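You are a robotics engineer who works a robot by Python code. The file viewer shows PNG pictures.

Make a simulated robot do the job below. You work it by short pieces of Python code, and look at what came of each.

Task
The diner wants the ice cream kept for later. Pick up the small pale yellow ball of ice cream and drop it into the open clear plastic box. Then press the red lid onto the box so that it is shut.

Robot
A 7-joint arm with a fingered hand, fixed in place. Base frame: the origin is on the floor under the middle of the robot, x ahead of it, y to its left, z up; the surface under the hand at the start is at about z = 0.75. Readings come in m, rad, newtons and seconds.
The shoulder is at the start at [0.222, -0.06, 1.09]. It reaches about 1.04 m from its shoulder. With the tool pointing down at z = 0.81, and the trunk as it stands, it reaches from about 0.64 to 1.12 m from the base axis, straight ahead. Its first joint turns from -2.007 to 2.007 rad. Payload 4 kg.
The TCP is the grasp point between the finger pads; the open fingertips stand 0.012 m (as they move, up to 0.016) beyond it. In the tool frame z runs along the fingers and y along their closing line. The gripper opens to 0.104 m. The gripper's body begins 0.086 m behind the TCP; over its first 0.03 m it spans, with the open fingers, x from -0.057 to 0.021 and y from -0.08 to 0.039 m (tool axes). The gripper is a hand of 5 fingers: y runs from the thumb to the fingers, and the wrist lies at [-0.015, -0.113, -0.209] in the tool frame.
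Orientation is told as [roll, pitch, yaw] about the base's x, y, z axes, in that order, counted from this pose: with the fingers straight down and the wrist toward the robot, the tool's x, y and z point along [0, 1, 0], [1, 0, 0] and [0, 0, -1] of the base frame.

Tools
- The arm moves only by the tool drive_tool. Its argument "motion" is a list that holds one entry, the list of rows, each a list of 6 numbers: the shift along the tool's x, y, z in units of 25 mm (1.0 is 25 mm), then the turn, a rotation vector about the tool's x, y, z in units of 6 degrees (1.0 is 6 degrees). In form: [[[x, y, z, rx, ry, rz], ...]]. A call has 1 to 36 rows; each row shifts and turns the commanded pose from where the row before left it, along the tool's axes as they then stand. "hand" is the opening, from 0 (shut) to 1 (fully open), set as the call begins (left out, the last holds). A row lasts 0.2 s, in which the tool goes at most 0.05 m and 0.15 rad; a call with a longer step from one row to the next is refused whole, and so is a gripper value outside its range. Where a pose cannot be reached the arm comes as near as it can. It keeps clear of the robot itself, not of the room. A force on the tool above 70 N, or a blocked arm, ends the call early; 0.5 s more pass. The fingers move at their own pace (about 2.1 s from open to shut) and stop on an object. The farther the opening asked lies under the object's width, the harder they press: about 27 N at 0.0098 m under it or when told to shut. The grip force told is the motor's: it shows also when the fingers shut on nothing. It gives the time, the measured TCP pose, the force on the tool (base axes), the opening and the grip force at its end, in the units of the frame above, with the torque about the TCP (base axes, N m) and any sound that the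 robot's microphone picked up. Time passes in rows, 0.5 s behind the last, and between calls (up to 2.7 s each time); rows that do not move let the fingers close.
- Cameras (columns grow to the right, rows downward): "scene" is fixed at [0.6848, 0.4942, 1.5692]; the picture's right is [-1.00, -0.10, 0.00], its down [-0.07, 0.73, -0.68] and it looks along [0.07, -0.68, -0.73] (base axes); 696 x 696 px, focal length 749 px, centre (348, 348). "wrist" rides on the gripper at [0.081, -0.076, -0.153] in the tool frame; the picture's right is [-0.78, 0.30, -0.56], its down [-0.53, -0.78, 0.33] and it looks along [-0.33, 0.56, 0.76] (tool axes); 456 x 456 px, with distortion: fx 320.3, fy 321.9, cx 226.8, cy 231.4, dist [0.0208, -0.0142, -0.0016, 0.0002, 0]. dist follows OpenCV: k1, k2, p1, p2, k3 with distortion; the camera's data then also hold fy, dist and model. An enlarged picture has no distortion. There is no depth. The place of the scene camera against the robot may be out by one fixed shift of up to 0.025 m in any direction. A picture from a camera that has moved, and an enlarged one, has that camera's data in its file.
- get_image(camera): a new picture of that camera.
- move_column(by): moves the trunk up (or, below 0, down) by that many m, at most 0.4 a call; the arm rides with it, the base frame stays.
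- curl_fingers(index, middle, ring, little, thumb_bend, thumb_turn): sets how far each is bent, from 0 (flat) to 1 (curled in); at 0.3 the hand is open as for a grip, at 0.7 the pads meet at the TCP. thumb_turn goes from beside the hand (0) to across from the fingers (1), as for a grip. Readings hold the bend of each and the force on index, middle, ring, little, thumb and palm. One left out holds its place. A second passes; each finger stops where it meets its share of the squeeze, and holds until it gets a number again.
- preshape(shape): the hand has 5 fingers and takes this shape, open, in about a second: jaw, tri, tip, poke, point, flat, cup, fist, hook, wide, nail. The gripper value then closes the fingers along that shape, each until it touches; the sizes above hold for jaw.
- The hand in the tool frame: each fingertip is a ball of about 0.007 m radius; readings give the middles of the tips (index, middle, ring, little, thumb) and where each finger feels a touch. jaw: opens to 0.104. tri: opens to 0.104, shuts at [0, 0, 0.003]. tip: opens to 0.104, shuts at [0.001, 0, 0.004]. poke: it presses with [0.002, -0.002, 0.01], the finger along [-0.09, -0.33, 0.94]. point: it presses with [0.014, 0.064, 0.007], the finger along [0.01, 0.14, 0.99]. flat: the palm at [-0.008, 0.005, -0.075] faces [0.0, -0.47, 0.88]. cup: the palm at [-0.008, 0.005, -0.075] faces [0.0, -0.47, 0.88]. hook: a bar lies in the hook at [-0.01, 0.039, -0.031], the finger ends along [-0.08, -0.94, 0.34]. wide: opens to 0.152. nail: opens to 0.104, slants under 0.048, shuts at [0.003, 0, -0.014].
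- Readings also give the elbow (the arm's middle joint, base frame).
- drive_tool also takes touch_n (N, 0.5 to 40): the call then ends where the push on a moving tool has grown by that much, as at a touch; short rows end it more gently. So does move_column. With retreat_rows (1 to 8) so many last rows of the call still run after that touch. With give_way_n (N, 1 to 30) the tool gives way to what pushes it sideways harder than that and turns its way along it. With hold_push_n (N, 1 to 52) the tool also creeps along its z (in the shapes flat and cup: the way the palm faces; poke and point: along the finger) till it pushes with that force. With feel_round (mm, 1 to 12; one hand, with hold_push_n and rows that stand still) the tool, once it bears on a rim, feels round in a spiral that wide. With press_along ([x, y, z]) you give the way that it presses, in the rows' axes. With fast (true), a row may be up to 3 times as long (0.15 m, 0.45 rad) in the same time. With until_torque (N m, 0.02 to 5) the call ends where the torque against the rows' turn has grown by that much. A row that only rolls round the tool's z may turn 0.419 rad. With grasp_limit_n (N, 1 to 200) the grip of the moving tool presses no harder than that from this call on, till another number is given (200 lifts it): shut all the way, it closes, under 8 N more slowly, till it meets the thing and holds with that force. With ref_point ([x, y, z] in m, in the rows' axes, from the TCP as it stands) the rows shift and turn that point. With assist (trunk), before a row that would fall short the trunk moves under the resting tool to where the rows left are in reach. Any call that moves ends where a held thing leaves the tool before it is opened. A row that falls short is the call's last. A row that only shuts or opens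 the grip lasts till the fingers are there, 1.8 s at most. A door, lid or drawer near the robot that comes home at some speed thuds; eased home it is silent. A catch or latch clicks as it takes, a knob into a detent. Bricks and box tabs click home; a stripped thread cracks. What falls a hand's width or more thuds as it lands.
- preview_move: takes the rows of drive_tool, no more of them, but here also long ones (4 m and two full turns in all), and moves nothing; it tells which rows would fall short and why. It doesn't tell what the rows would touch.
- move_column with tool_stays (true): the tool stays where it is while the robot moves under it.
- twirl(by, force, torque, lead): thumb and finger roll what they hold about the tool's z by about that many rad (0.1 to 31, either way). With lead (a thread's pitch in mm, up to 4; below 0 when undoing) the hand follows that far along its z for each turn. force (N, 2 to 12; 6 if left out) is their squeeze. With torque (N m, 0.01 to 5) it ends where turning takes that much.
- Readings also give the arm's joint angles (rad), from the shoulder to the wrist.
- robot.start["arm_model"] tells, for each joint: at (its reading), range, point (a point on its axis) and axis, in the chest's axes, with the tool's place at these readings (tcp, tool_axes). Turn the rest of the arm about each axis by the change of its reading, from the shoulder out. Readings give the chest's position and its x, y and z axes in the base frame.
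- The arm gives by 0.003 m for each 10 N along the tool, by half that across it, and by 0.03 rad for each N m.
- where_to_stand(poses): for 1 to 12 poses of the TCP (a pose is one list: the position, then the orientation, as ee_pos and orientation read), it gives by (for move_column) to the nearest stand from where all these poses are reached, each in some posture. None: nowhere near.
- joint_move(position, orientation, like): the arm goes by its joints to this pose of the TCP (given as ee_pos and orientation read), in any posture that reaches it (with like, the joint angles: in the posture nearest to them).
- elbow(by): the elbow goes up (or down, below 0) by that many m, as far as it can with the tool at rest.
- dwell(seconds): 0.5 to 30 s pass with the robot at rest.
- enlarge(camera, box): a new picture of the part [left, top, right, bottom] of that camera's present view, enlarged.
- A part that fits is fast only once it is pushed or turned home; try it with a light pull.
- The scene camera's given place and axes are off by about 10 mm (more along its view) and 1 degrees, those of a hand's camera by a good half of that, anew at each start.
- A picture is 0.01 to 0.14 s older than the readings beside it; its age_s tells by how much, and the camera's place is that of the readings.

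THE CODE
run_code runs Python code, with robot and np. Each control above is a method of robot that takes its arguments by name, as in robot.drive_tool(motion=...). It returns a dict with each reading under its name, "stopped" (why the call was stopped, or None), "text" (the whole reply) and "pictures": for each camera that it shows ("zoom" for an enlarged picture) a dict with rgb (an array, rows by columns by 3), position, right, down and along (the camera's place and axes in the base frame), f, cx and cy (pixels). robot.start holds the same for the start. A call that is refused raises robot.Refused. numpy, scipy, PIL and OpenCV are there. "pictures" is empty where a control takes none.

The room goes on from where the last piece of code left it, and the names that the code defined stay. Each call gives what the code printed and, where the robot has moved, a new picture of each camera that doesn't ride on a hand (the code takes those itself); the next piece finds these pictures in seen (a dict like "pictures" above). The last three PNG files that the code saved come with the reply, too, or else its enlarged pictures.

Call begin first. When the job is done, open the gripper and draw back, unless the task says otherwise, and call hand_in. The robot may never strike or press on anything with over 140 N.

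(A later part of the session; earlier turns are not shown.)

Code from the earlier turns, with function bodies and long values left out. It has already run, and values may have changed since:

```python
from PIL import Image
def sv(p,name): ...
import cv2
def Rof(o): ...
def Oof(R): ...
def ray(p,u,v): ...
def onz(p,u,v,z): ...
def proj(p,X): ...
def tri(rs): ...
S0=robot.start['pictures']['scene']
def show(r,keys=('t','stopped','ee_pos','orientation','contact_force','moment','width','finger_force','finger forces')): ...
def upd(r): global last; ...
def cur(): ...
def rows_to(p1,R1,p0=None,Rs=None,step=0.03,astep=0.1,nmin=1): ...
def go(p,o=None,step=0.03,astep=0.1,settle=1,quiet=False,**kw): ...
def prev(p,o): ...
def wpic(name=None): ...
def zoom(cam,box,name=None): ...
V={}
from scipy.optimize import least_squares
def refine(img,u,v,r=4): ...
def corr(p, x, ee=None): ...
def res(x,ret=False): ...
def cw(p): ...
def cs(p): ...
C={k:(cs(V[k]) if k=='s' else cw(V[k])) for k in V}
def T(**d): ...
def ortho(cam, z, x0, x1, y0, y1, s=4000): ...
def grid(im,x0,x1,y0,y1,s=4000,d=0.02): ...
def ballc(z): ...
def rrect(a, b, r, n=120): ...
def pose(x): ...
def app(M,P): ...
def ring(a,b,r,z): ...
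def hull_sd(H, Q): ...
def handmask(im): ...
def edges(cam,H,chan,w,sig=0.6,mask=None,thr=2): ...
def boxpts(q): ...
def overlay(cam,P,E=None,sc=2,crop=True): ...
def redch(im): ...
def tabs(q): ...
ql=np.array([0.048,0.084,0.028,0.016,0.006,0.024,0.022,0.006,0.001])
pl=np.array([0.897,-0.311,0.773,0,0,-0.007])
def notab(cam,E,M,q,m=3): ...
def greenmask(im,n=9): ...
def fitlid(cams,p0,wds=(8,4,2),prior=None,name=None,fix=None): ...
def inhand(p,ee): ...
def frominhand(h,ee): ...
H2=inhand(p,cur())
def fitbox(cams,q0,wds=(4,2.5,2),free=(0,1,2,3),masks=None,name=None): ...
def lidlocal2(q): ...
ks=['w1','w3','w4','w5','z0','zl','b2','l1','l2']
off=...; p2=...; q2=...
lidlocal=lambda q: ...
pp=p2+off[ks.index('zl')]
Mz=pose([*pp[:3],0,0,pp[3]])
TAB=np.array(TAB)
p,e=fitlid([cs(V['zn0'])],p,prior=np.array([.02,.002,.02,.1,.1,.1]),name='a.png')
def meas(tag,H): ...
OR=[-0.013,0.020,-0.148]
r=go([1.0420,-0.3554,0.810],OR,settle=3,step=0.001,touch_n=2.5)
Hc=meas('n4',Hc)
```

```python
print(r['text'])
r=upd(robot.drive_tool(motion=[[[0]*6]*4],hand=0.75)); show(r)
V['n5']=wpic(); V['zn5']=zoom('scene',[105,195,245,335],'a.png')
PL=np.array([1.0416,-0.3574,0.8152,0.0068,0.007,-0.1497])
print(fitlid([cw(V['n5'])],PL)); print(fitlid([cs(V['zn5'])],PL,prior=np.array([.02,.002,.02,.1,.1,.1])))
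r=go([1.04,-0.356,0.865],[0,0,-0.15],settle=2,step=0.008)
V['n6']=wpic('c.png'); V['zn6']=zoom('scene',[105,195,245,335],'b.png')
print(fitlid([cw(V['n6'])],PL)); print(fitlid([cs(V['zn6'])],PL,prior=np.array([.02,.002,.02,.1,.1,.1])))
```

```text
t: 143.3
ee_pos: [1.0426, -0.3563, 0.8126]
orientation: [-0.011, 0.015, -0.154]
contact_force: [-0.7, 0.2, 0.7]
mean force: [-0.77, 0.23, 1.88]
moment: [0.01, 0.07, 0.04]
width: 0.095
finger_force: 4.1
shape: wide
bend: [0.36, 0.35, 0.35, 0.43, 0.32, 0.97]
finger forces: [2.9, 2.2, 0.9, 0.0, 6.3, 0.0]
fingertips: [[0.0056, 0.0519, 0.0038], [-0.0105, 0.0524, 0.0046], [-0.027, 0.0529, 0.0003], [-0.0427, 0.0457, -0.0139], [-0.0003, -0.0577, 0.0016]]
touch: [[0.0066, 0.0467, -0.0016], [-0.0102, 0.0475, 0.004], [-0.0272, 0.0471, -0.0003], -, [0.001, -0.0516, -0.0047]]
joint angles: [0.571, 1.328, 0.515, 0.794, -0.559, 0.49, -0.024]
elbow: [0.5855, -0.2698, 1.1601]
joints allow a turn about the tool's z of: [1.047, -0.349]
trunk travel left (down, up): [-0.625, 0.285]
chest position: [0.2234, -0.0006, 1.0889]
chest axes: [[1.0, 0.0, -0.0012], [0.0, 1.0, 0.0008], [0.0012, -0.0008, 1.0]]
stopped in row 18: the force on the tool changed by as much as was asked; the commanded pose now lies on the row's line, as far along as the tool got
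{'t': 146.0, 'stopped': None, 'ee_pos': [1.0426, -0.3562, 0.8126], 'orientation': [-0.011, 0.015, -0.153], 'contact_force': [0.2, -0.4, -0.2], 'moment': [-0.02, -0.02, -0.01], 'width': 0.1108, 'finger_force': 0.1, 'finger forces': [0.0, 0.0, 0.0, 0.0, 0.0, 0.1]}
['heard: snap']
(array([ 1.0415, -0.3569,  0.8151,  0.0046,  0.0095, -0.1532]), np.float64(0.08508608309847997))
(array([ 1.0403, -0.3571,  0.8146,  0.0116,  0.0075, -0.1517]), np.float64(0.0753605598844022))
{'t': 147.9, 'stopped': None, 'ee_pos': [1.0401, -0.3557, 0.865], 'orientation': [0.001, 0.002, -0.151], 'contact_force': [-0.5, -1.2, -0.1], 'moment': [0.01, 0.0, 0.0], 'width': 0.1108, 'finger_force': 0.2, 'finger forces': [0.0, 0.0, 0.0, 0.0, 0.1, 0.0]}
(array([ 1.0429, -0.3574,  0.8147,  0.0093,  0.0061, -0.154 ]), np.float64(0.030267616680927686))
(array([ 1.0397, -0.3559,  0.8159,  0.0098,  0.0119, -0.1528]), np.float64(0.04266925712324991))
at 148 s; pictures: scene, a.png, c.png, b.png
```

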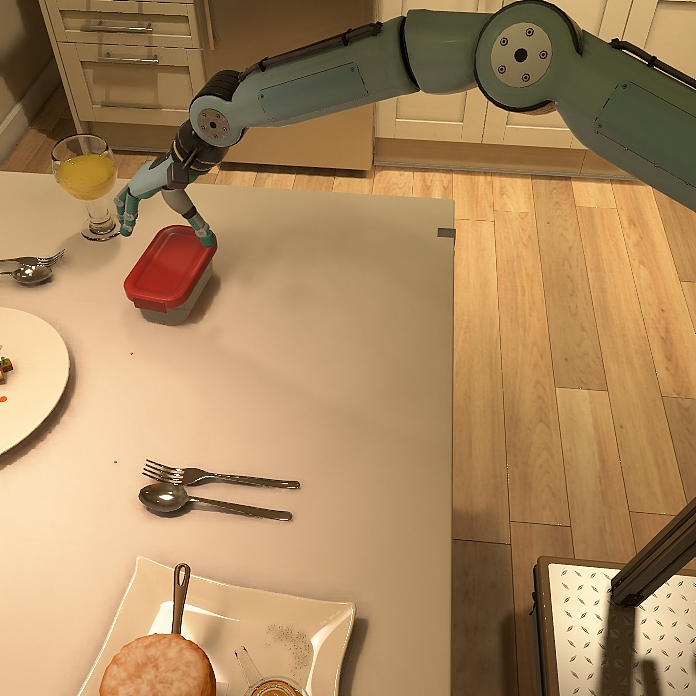

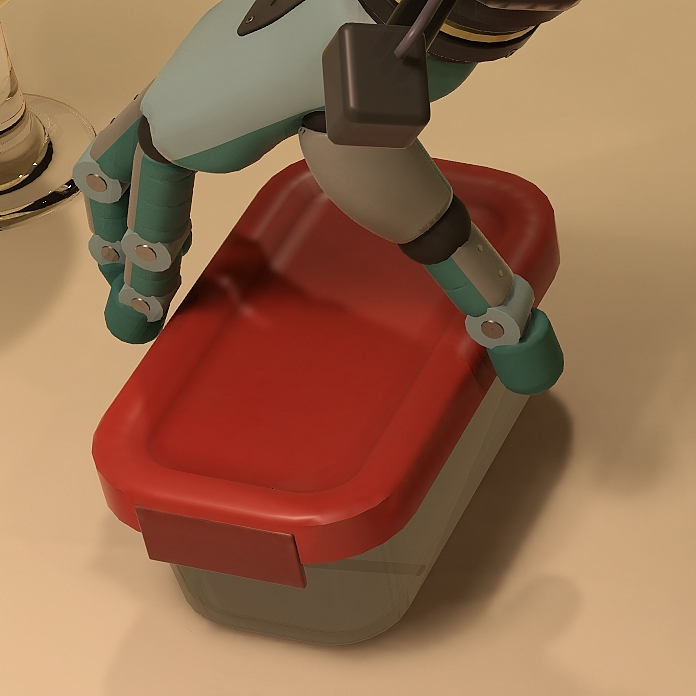

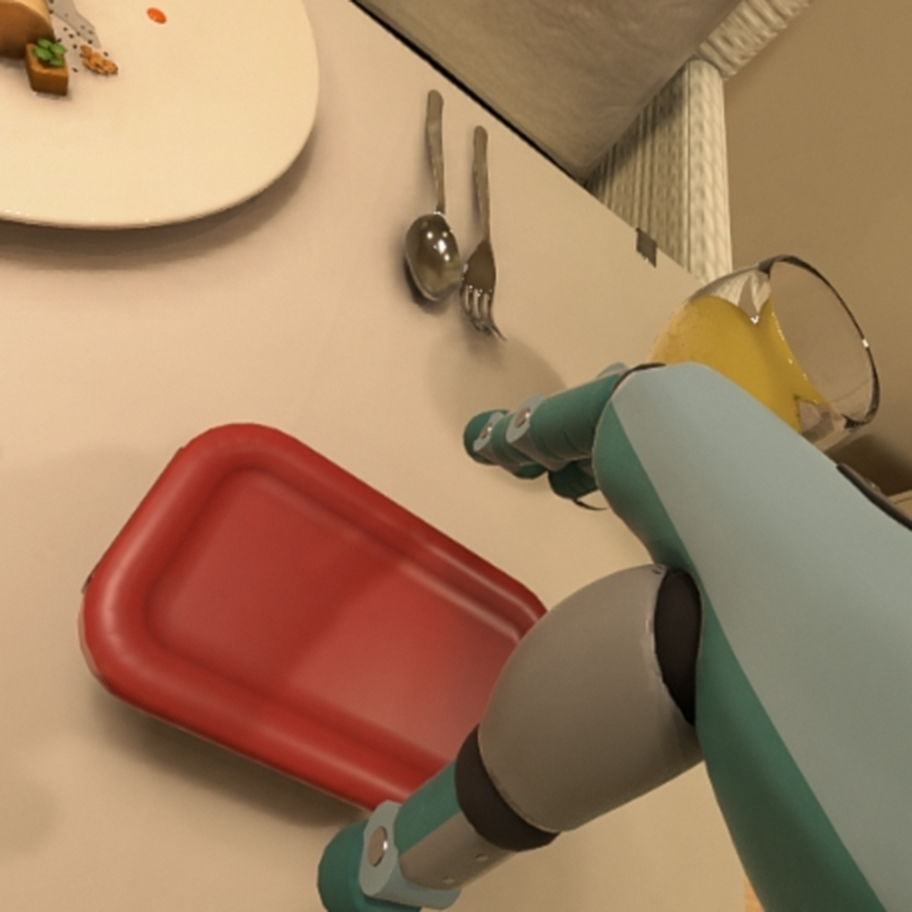

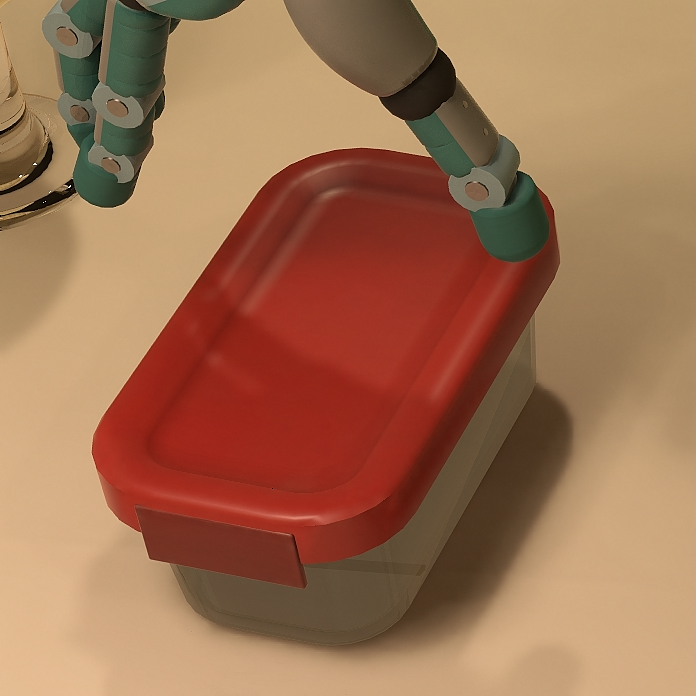

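```python
r=upd(robot.preshape(shape='jaw')); show(r)
r=upd(robot.drive_tool(motion=[[[0]*6]*6],hand=0.25,grasp_limit_n=200)); show(r); print(r['fingertips'])
r=go([1.041,-0.355,0.832],[0,0,-0.152],settle=2,step=0.006,touch_n=3)
r=go([1.041,-0.355,0.808],[0,0,-0.152],settle=2,step=0.001,touch_n=20); print(r['text'])
r=upd(robot.dwell(seconds=1.0)); print(r['text'])
V['zp']=zoom('scene',[105,195,245,335],'a.png')
print(fitlid([cs(V['zp'])],PL,prior=np.array([.02,.002,.02,.1,.1,.1])))
```

```text
{'t': 148.8, 'stopped': None, 'ee_pos': [1.04, -0.3556, 0.8651], 'orientation': [0.001, 0.002, -0.151], 'contact_force': [-0.2, 0.4, -0.6], 'moment': [0.0, -0.03, 0.02], 'width': 0.0963, 'finger_force': 0.1, 'finger forces': [0.0, 0.1, 0.0, 0.0, 0.1, 0.0]}
{'t': 152.1, 'stopped': None, 'ee_pos': [1.04, -0.3556, 0.8651], 'orientation': [0.001, 0.002, -0.151], 'contact_force': [-0.7, -0.1, 0.4], 'moment': [0.02, 0.01, -0.02], 'width': 0.0241, 'finger_force': 0.0, 'finger forces': [0.0, 0.0, 0.0, 0.1, 0.0, 0.0]}
[[0.0057, 0.0202, 0.0047], [-0.0107, 0.0201, 0.0045], [-0.0272, 0.0213, -0.0002], [-0.0436, 0.0229, -0.0115], [-0.0004, -0.0207, 0.0029]]
{'t': 154.0, 'stopped': None, 'ee_pos': [1.0401, -0.3547, 0.8309], 'orientation': [0.001, 0.002, -0.151], 'contact_force': [-0.1, 0.3, -0.2], 'moment': [0.01, 0.0, 0.01], 'width': 0.0241, 'finger_force': 0.1, 'finger forces': [0.1, 0.0, 0.0, 0.0, 0.0, 0.0]}
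{'t': 158.7, 'stopped': "stopped in row 21: the force on the tool changed by as much as was asked; the commanded pose now lies on the row's line, as far along as the tool got", 'ee_pos': [1.0432, -0.356, 0.8248], 'orientation': [0.003, 0.004, -0.151], 'contact_force': [-0.1, 1.1, 2.1], 'moment': [0.01, -0.07, 0.01], 'width': 0.0286, 'finger_force': 0.0, 'finger forces': [2.6, 0.1, 0.1, 0.0, 0.1, 0.0]}
['touch: [[0.0098, 0.0227, 0.012], -, -, -, -]']
t: 158.7
ee_pos: [1.0432, -0.356, 0.8248]
orientation: [0.003, 0.004, -0.151]
contact_force: [-0.1, 1.1, 2.1]
moment: [0.01, -0.07, 0.01]
width: 0.0286
finger_force: 0.0
shape: jaw
bend: [0.58, 0.6, 0.6, 0.6, 0.58, 1.0]
finger forces: [2.6, 0.1, 0.1, 0.0, 0.1, 0.0]
fingertips: [[0.0077, 0.0221, 0.0047], [-0.0107, 0.0201, 0.0045], [-0.0272, 0.0213, -0.0002], [-0.0436, 0.0229, -0.0115], [-0.0012, -0.024, 0.002]]
touch: [[0.0098, 0.0227, 0.012], -, -, -, -]
joint angles: [0.579, 1.302, 0.515, 0.819, -0.527, 0.482, -0.037]
elbow: [0.5841, -0.2736, 1.168]
joints allow a turn about the tool's z of: [1.047, -0.524]
trunk travel left (down, up): [-0.625, 0.285]
chest position: [0.2233, -0.0006, 1.0888]
chest axes: [[1.0, 0.0, -0.0011], [0.0, 1.0, 0.0008], [0.0011, -0.0008, 1.0]]
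stopped in row 21: the force on the tool changed by as much as was asked; the commanded pose now lies on the row's line, as far along as the tool got
t: 159.7
ee_pos: [1.0426, -0.355, 0.8256]
orientation: [-0.004, -0.005, -0.153]
contact_force: [1.3, -0.9, 3.6]
mean force: [0.83, 0.44, 3.13]
moment: [0.04, -0.06, -0.03]
width: 0.0261
finger_force: 0.0
shape: jaw
bend: [0.58, 0.6, 0.6, 0.6, 0.6, 1.0]
finger forces: [4.1, 0.0, 0.1, 0.0, 0.0, 0.1]
fingertips: [[0.006, 0.0214, 0.0051], [-0.0107, 0.0201, 0.0045], [-0.0272, 0.0213, -0.0002], [-0.0436, 0.0229, -0.0115], [-0.0004, -0.0208, 0.0031]]
touch: [[0.0102, 0.023, 0.0137], -, -, -, -]
joint angles: [0.579, 1.293, 0.504, 0.838, -0.532, 0.461, -0.026]
elbow: [0.5824, -0.2723, 1.1754]
trunk travel left (down, up): [-0.625, 0.285]
chest position: [0.2233, -0.0005, 1.0889]
chest axes: [[1.0, 0.0, -0.0011], [0.0, 1.0, 0.0008], [0.0011, -0.0008, 1.0]]
(array([ 1.0402, -0.357 ,  0.8147,  0.0125,  0.0098, -0.1519]), np.float64(0.0651439337220899))
at 160 s; pictures: scene, a.png
```

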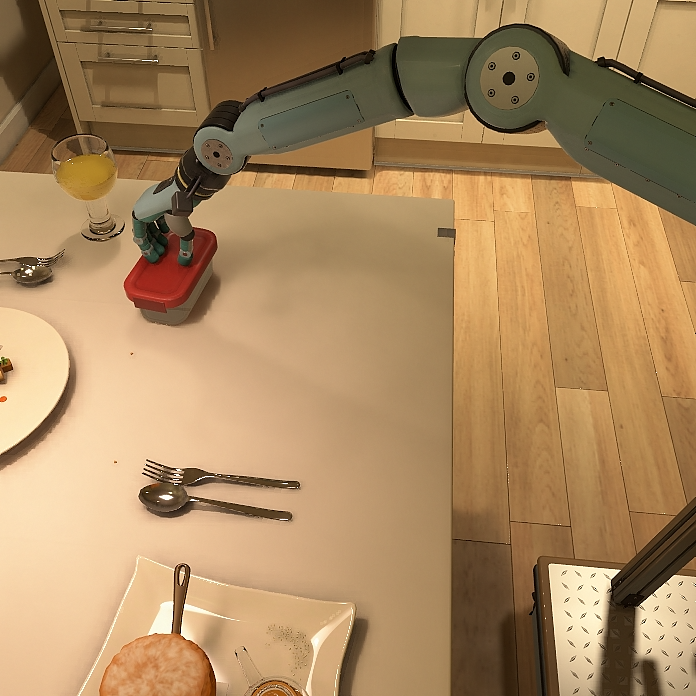

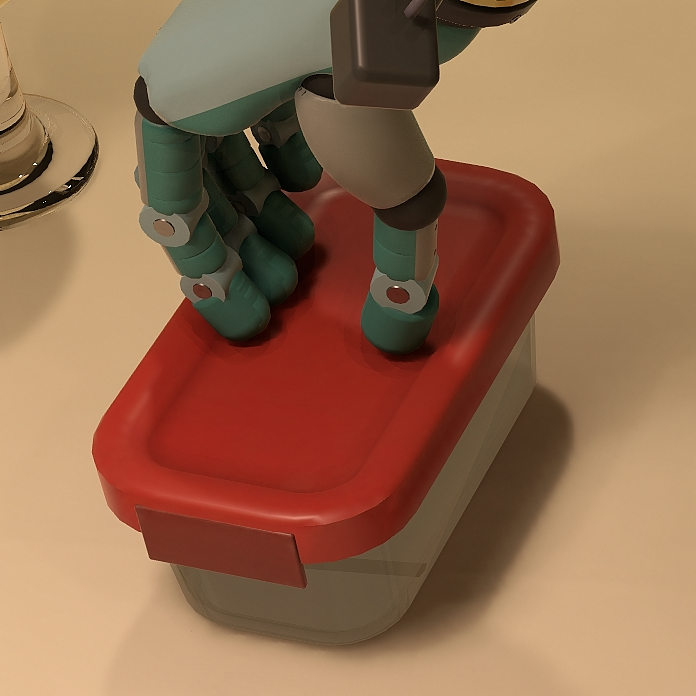

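```python
r=go([1.041,-0.3555,0.85],[0,0,-0.152],settle=1,step=0.006)
r=upd(robot.preshape(shape='wide'))
r=upd(robot.drive_tool(motion=[[[0]*6]*4],hand=0.75)); show(r)
r=go([1.0422,-0.3555,0.8115],[0,0,-0.152],settle=2,step=0.005,touch_n=3)
r=upd(robot.drive_tool(motion=[[[0]*6]*8],hand=0.55,grasp_limit_n=4)); show(r)
za=zoom('scene',[105,195,245,335],'a.png')
r=go([1.0422,-0.3555,0.8195],[0,0,-0.152],settle=3,step=0.002); print(r.get('mean force'))
zb=zoom('scene',[105,195,245,335],'b.png')
r=go([1.0422,-0.3555,0.809],[0,0,-0.152],settle=2,step=0.001,touch_n=2.5)
zc=zoom('scene',[105,195,245,335],'c.png')
```

```text
{'t': 161.2, 'stopped': None, 'ee_pos': [1.0394, -0.3576, 0.848], 'orientation': [0.005, 0.002, -0.152], 'contact_force': [0.3, -0.2, -0.3], 'moment': [0.02, 0.05, -0.02], 'width': 0.027, 'finger_force': 0.0, 'finger forces': [0.1, 0.0, 0.0, 0.1, 0.1, 0.1]}
{'t': 164.2, 'stopped': None, 'ee_pos': [1.0395, -0.3575, 0.8483], 'orientation': [0.003, 0.002, -0.152], 'contact_force': [-0.7, -0.2, 0.0], 'moment': [0.03, -0.01, 0.01], 'width': 0.1139, 'finger_force': 0.1, 'finger forces': [0.1, 0.0, 0.1, 0.1, 0.0, 0.0]}
{'t': 166.4, 'stopped': None, 'ee_pos': [1.0418, -0.3552, 0.811], 'orientation': [0.005, 0.002, -0.152], 'contact_force': [-0.7, -0.1, 0.0], 'moment': [-0.02, 0.04, 0.05], 'width': 0.1138, 'finger_force': 0.0, 'finger forces': [0.0, 0.0, 0.1, 0.0, 0.0, 0.0]}
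{'t': 168.6, 'stopped': None, 'ee_pos': [1.0433, -0.3538, 0.8124], 'orientation': [0.005, 0.002, -0.152], 'contact_force': [0.0, -1.6, 2.7], 'moment': [0.02, 0.01, 0.0], 'width': 0.0984, 'finger_force': 3.8, 'finger forces': [3.3, 0.6, 0.2, 0.1, 4.1, 0.0]}
['touch: [[0.0068, 0.0478, -0.0051], [-0.0109, 0.047, 0.0042], -, -, [0.0007, -0.0491, -0.0062]]']
{'t': 170.1, 'stopped': None, 'ee_pos': [1.0412, -0.3555, 0.8195], 'orientation': [-0.003, 0.001, -0.153], 'contact_force': [0.5, 0.2, -0.7], 'moment': [0.01, 0.01, 0.0], 'width': 0.098, 'finger_force': 3.8, 'finger forces': [2.6, 0.6, 0.2, 0.0, 3.4, 0.0]}
['touch: [[0.0072, 0.0485, -0.004], [-0.0107, 0.0476, 0.0041], -, -, [0.0017, -0.0492, -0.0049]]']
[-0.18, 0.05, -1.05]
{'t': 172.5, 'stopped': "stopped in row 9: the force on the tool changed by as much as was asked; the commanded pose now lies on the row's line, as far along as the tool got", 'ee_pos': [1.0414, -0.3577, 0.8128], 'orientation': [-0.003, -0.001, -0.154], 'contact_force': [-0.5, 0.2, 0.8], 'moment': [0.0, 0.02, -0.04], 'width': 0.098, 'finger_force': 3.7, 'finger forces': [2.9, 0.6, 0.3, 0.1, 3.9, 0.0]}
['touch: [[0.0066, 0.0482, -0.0039], [-0.0108, 0.0485, 0.0039], -, -, [0.0003, -0.0492, -0.0046]]']
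at 173 s; pictures: scene, a.png, b.png, c.png
```

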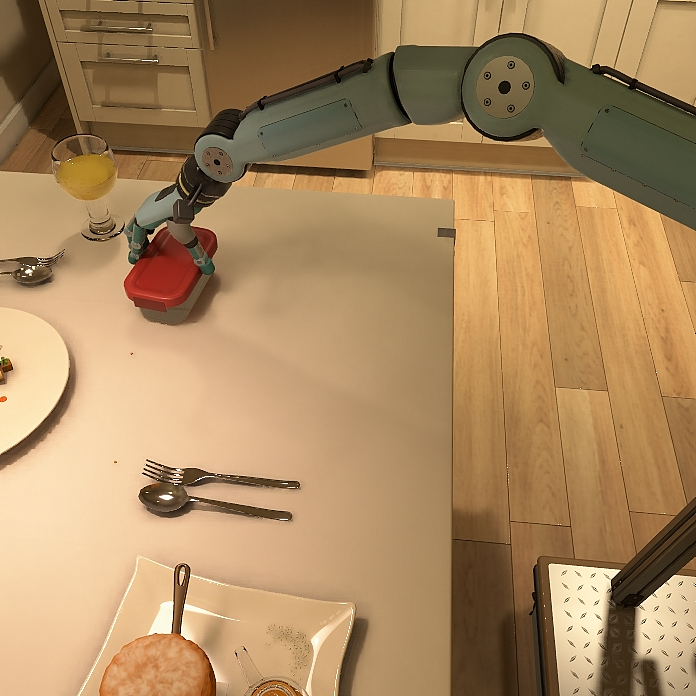

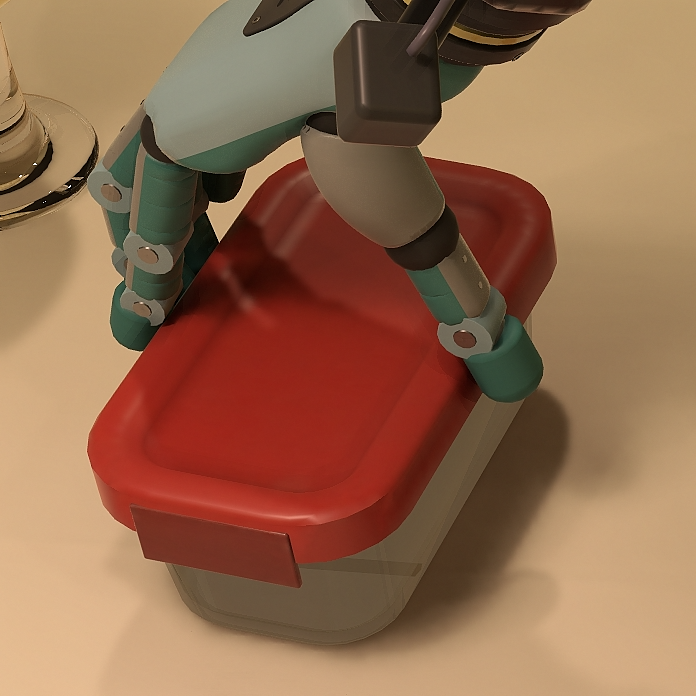

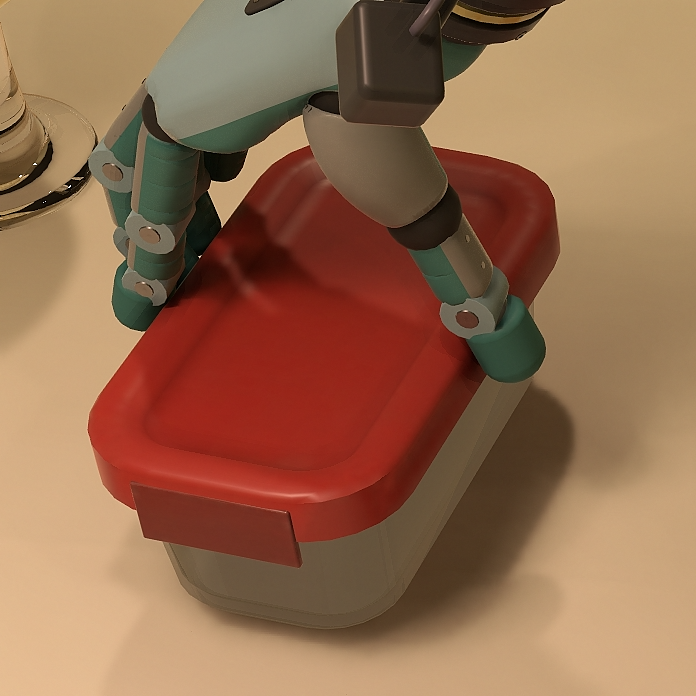

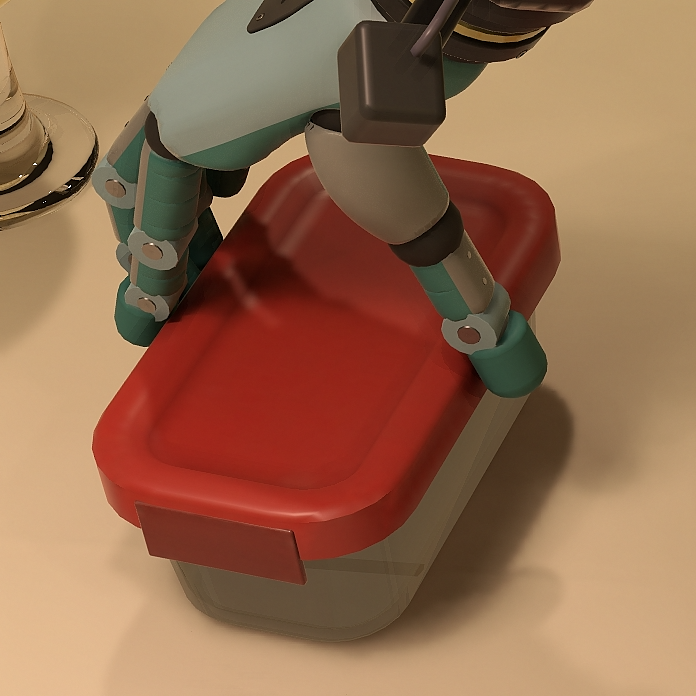

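```python
r=upd(robot.drive_tool(motion=[[[0]*6]*4],hand=0.78)); show(r)
r=go([1.038,-0.3565,0.87],[0,0,-0.152],settle=1,step=0.008)
r=go([0.80,-0.37,0.87],[0,0,0.1],settle=1,step=0.025)
r=upd(robot.preshape(shape='jaw'))
r=go([0.78,-0.38,0.81],[0,0,0.2],settle=3,step=0.015,hand=1.0)
w=wpic(); c=proj(cw(w),[1.04,-0.357,0.785])[0]
zoom('wrist',[c[0]-85,c[1]-85,c[0]+85,c[1]+85],'a.png')
r=go([0.70,-0.30,1.03],[0,0,0],settle=3,step=0.03)
zf=zoom('scene',[105,195,245,335],'b.png')
print(fitlid([cs(zf)],PL,prior=np.array([.02,.002,.02,.1,.1,.1])))
Sf=robot.get_image(camera='scene')['pictures']['scene']
a=cv2.GaussianBlur(S0['rgb'],(3,3),0).astype(float); b=cv2.GaussianBlur(Sf['rgb'],(3,3),0).astype(float)
b*=np.median(a/(b+1e-3),axis=(0,1))
Image.fromarray(np.clip(np.abs(a-b)*3,0,255).astype('u1')).save('c.png')
```

```text
{'t': 174.9, 'stopped': None, 'ee_pos': [1.0414, -0.3577, 0.8128], 'orientation': [-0.003, 0.0, -0.152], 'contact_force': [0.2, 0.5, 0.2], 'moment': [0.01, -0.03, -0.02], 'width': 0.1186, 'finger_force': 0.0, 'finger forces': [0.0, 0.0, 0.0, 0.1, 0.0, 0.1]}
{'t': 176.9, 'stopped': None, 'ee_pos': [1.0383, -0.3546, 0.8702], 'orientation': [-0.003, 0.0, -0.152], 'contact_force': [-1.0, -0.2, -0.4], 'moment': [0.03, -0.03, 0.0], 'width': 0.1186, 'finger_force': 0.2, 'finger forces': [0.1, 0.0, 0.0, 0.0, 0.1, 0.1]}
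{'t': 179.4, 'stopped': None, 'ee_pos': [0.8017, -0.3721, 0.8717], 'orientation': [0.002, -0.006, 0.099], 'contact_force': [-0.7, 0.5, -0.8], 'moment': [-0.04, -0.02, -0.02], 'width': 0.1186, 'finger_force': 0.0, 'finger forces': [0.0, 0.0, 0.0, 0.0, 0.0, 0.0]}
{'t': 182.3, 'stopped': None, 'ee_pos': [0.7793, -0.3793, 0.8072], 'orientation': [-0.002, 0.001, 0.202], 'contact_force': [0.8, 0.8, 0.7], 'moment': [0.0, 0.01, -0.01], 'width': 0.1024, 'finger_force': 0.0, 'finger forces': [0.0, 0.0, 0.0, 0.0, 0.1, 0.1]}
{'t': 184.8, 'stopped': None, 'ee_pos': [0.7006, -0.3012, 1.0318], 'orientation': [-0.001, -0.002, 0.002], 'contact_force': [-0.9, 0.6, -0.4], 'moment': [0.02, 0.01, -0.02], 'width': 0.1024, 'finger_force': 0.1, 'finger forces': [0.0, 0.1, 0.0, 0.1, 0.0, 0.1]}
(array([ 1.0401, -0.3577,  0.8154,  0.011 ,  0.0089, -0.1545]), np.float64(0.05988850093116739))
at 185 s; pictures: scene, a.png, b.png, c.png
```

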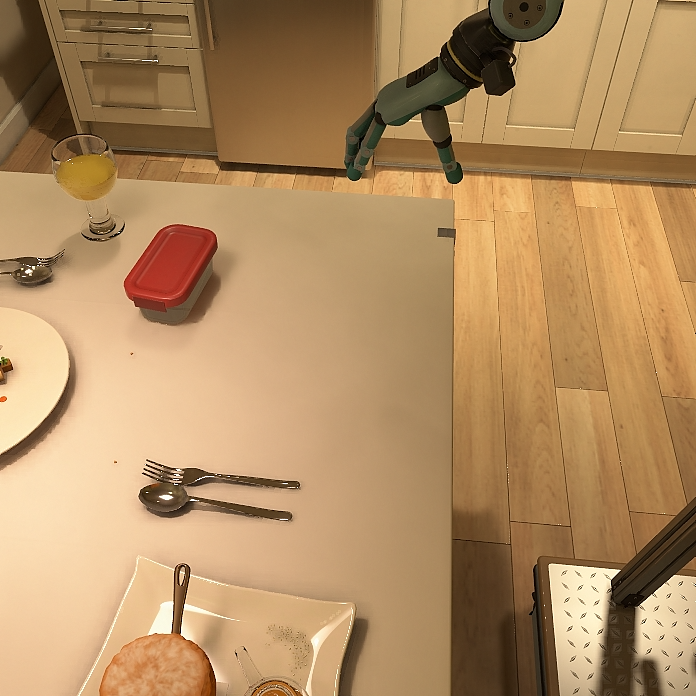

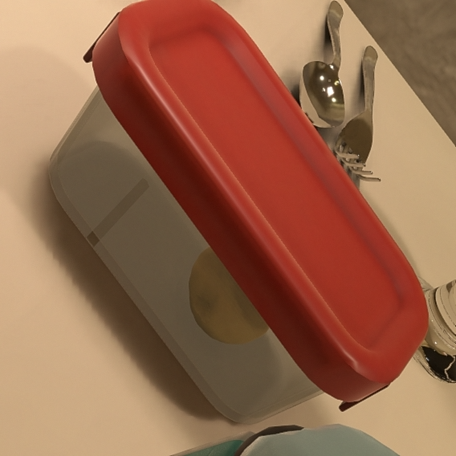

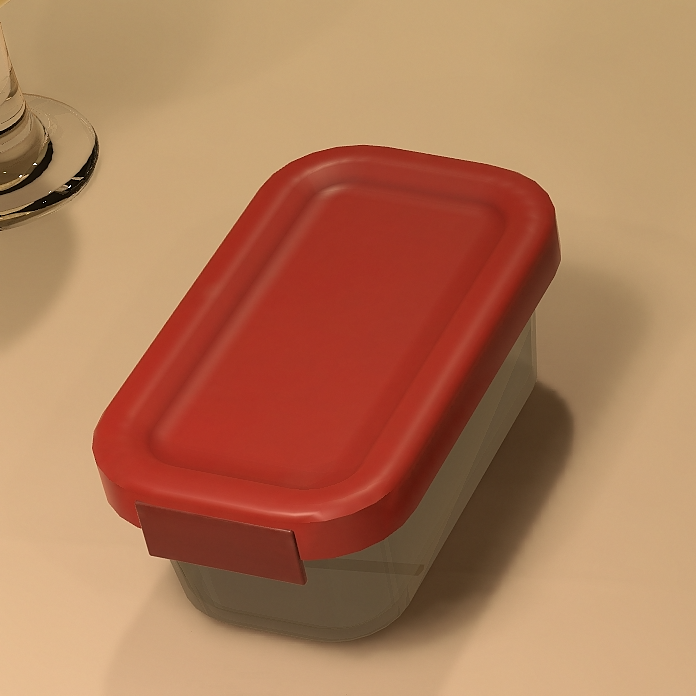

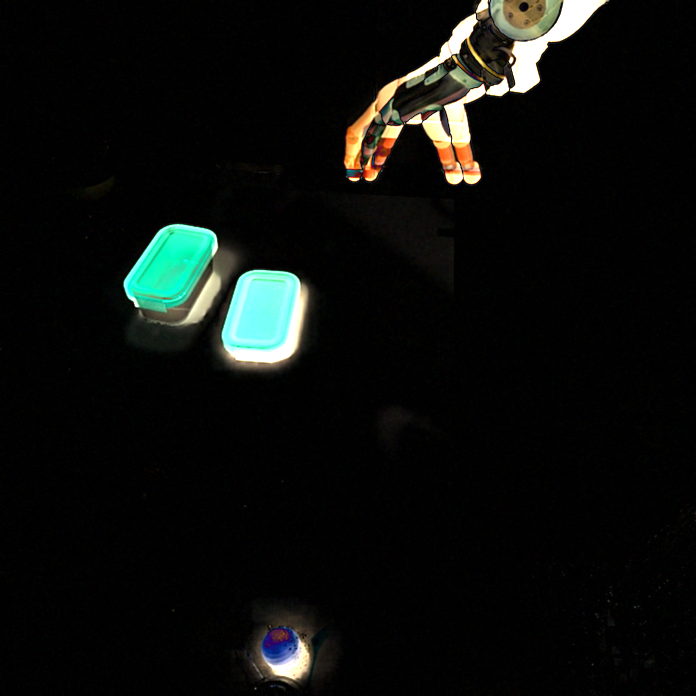

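Request:
hand_in()

```text
Handed in.
```

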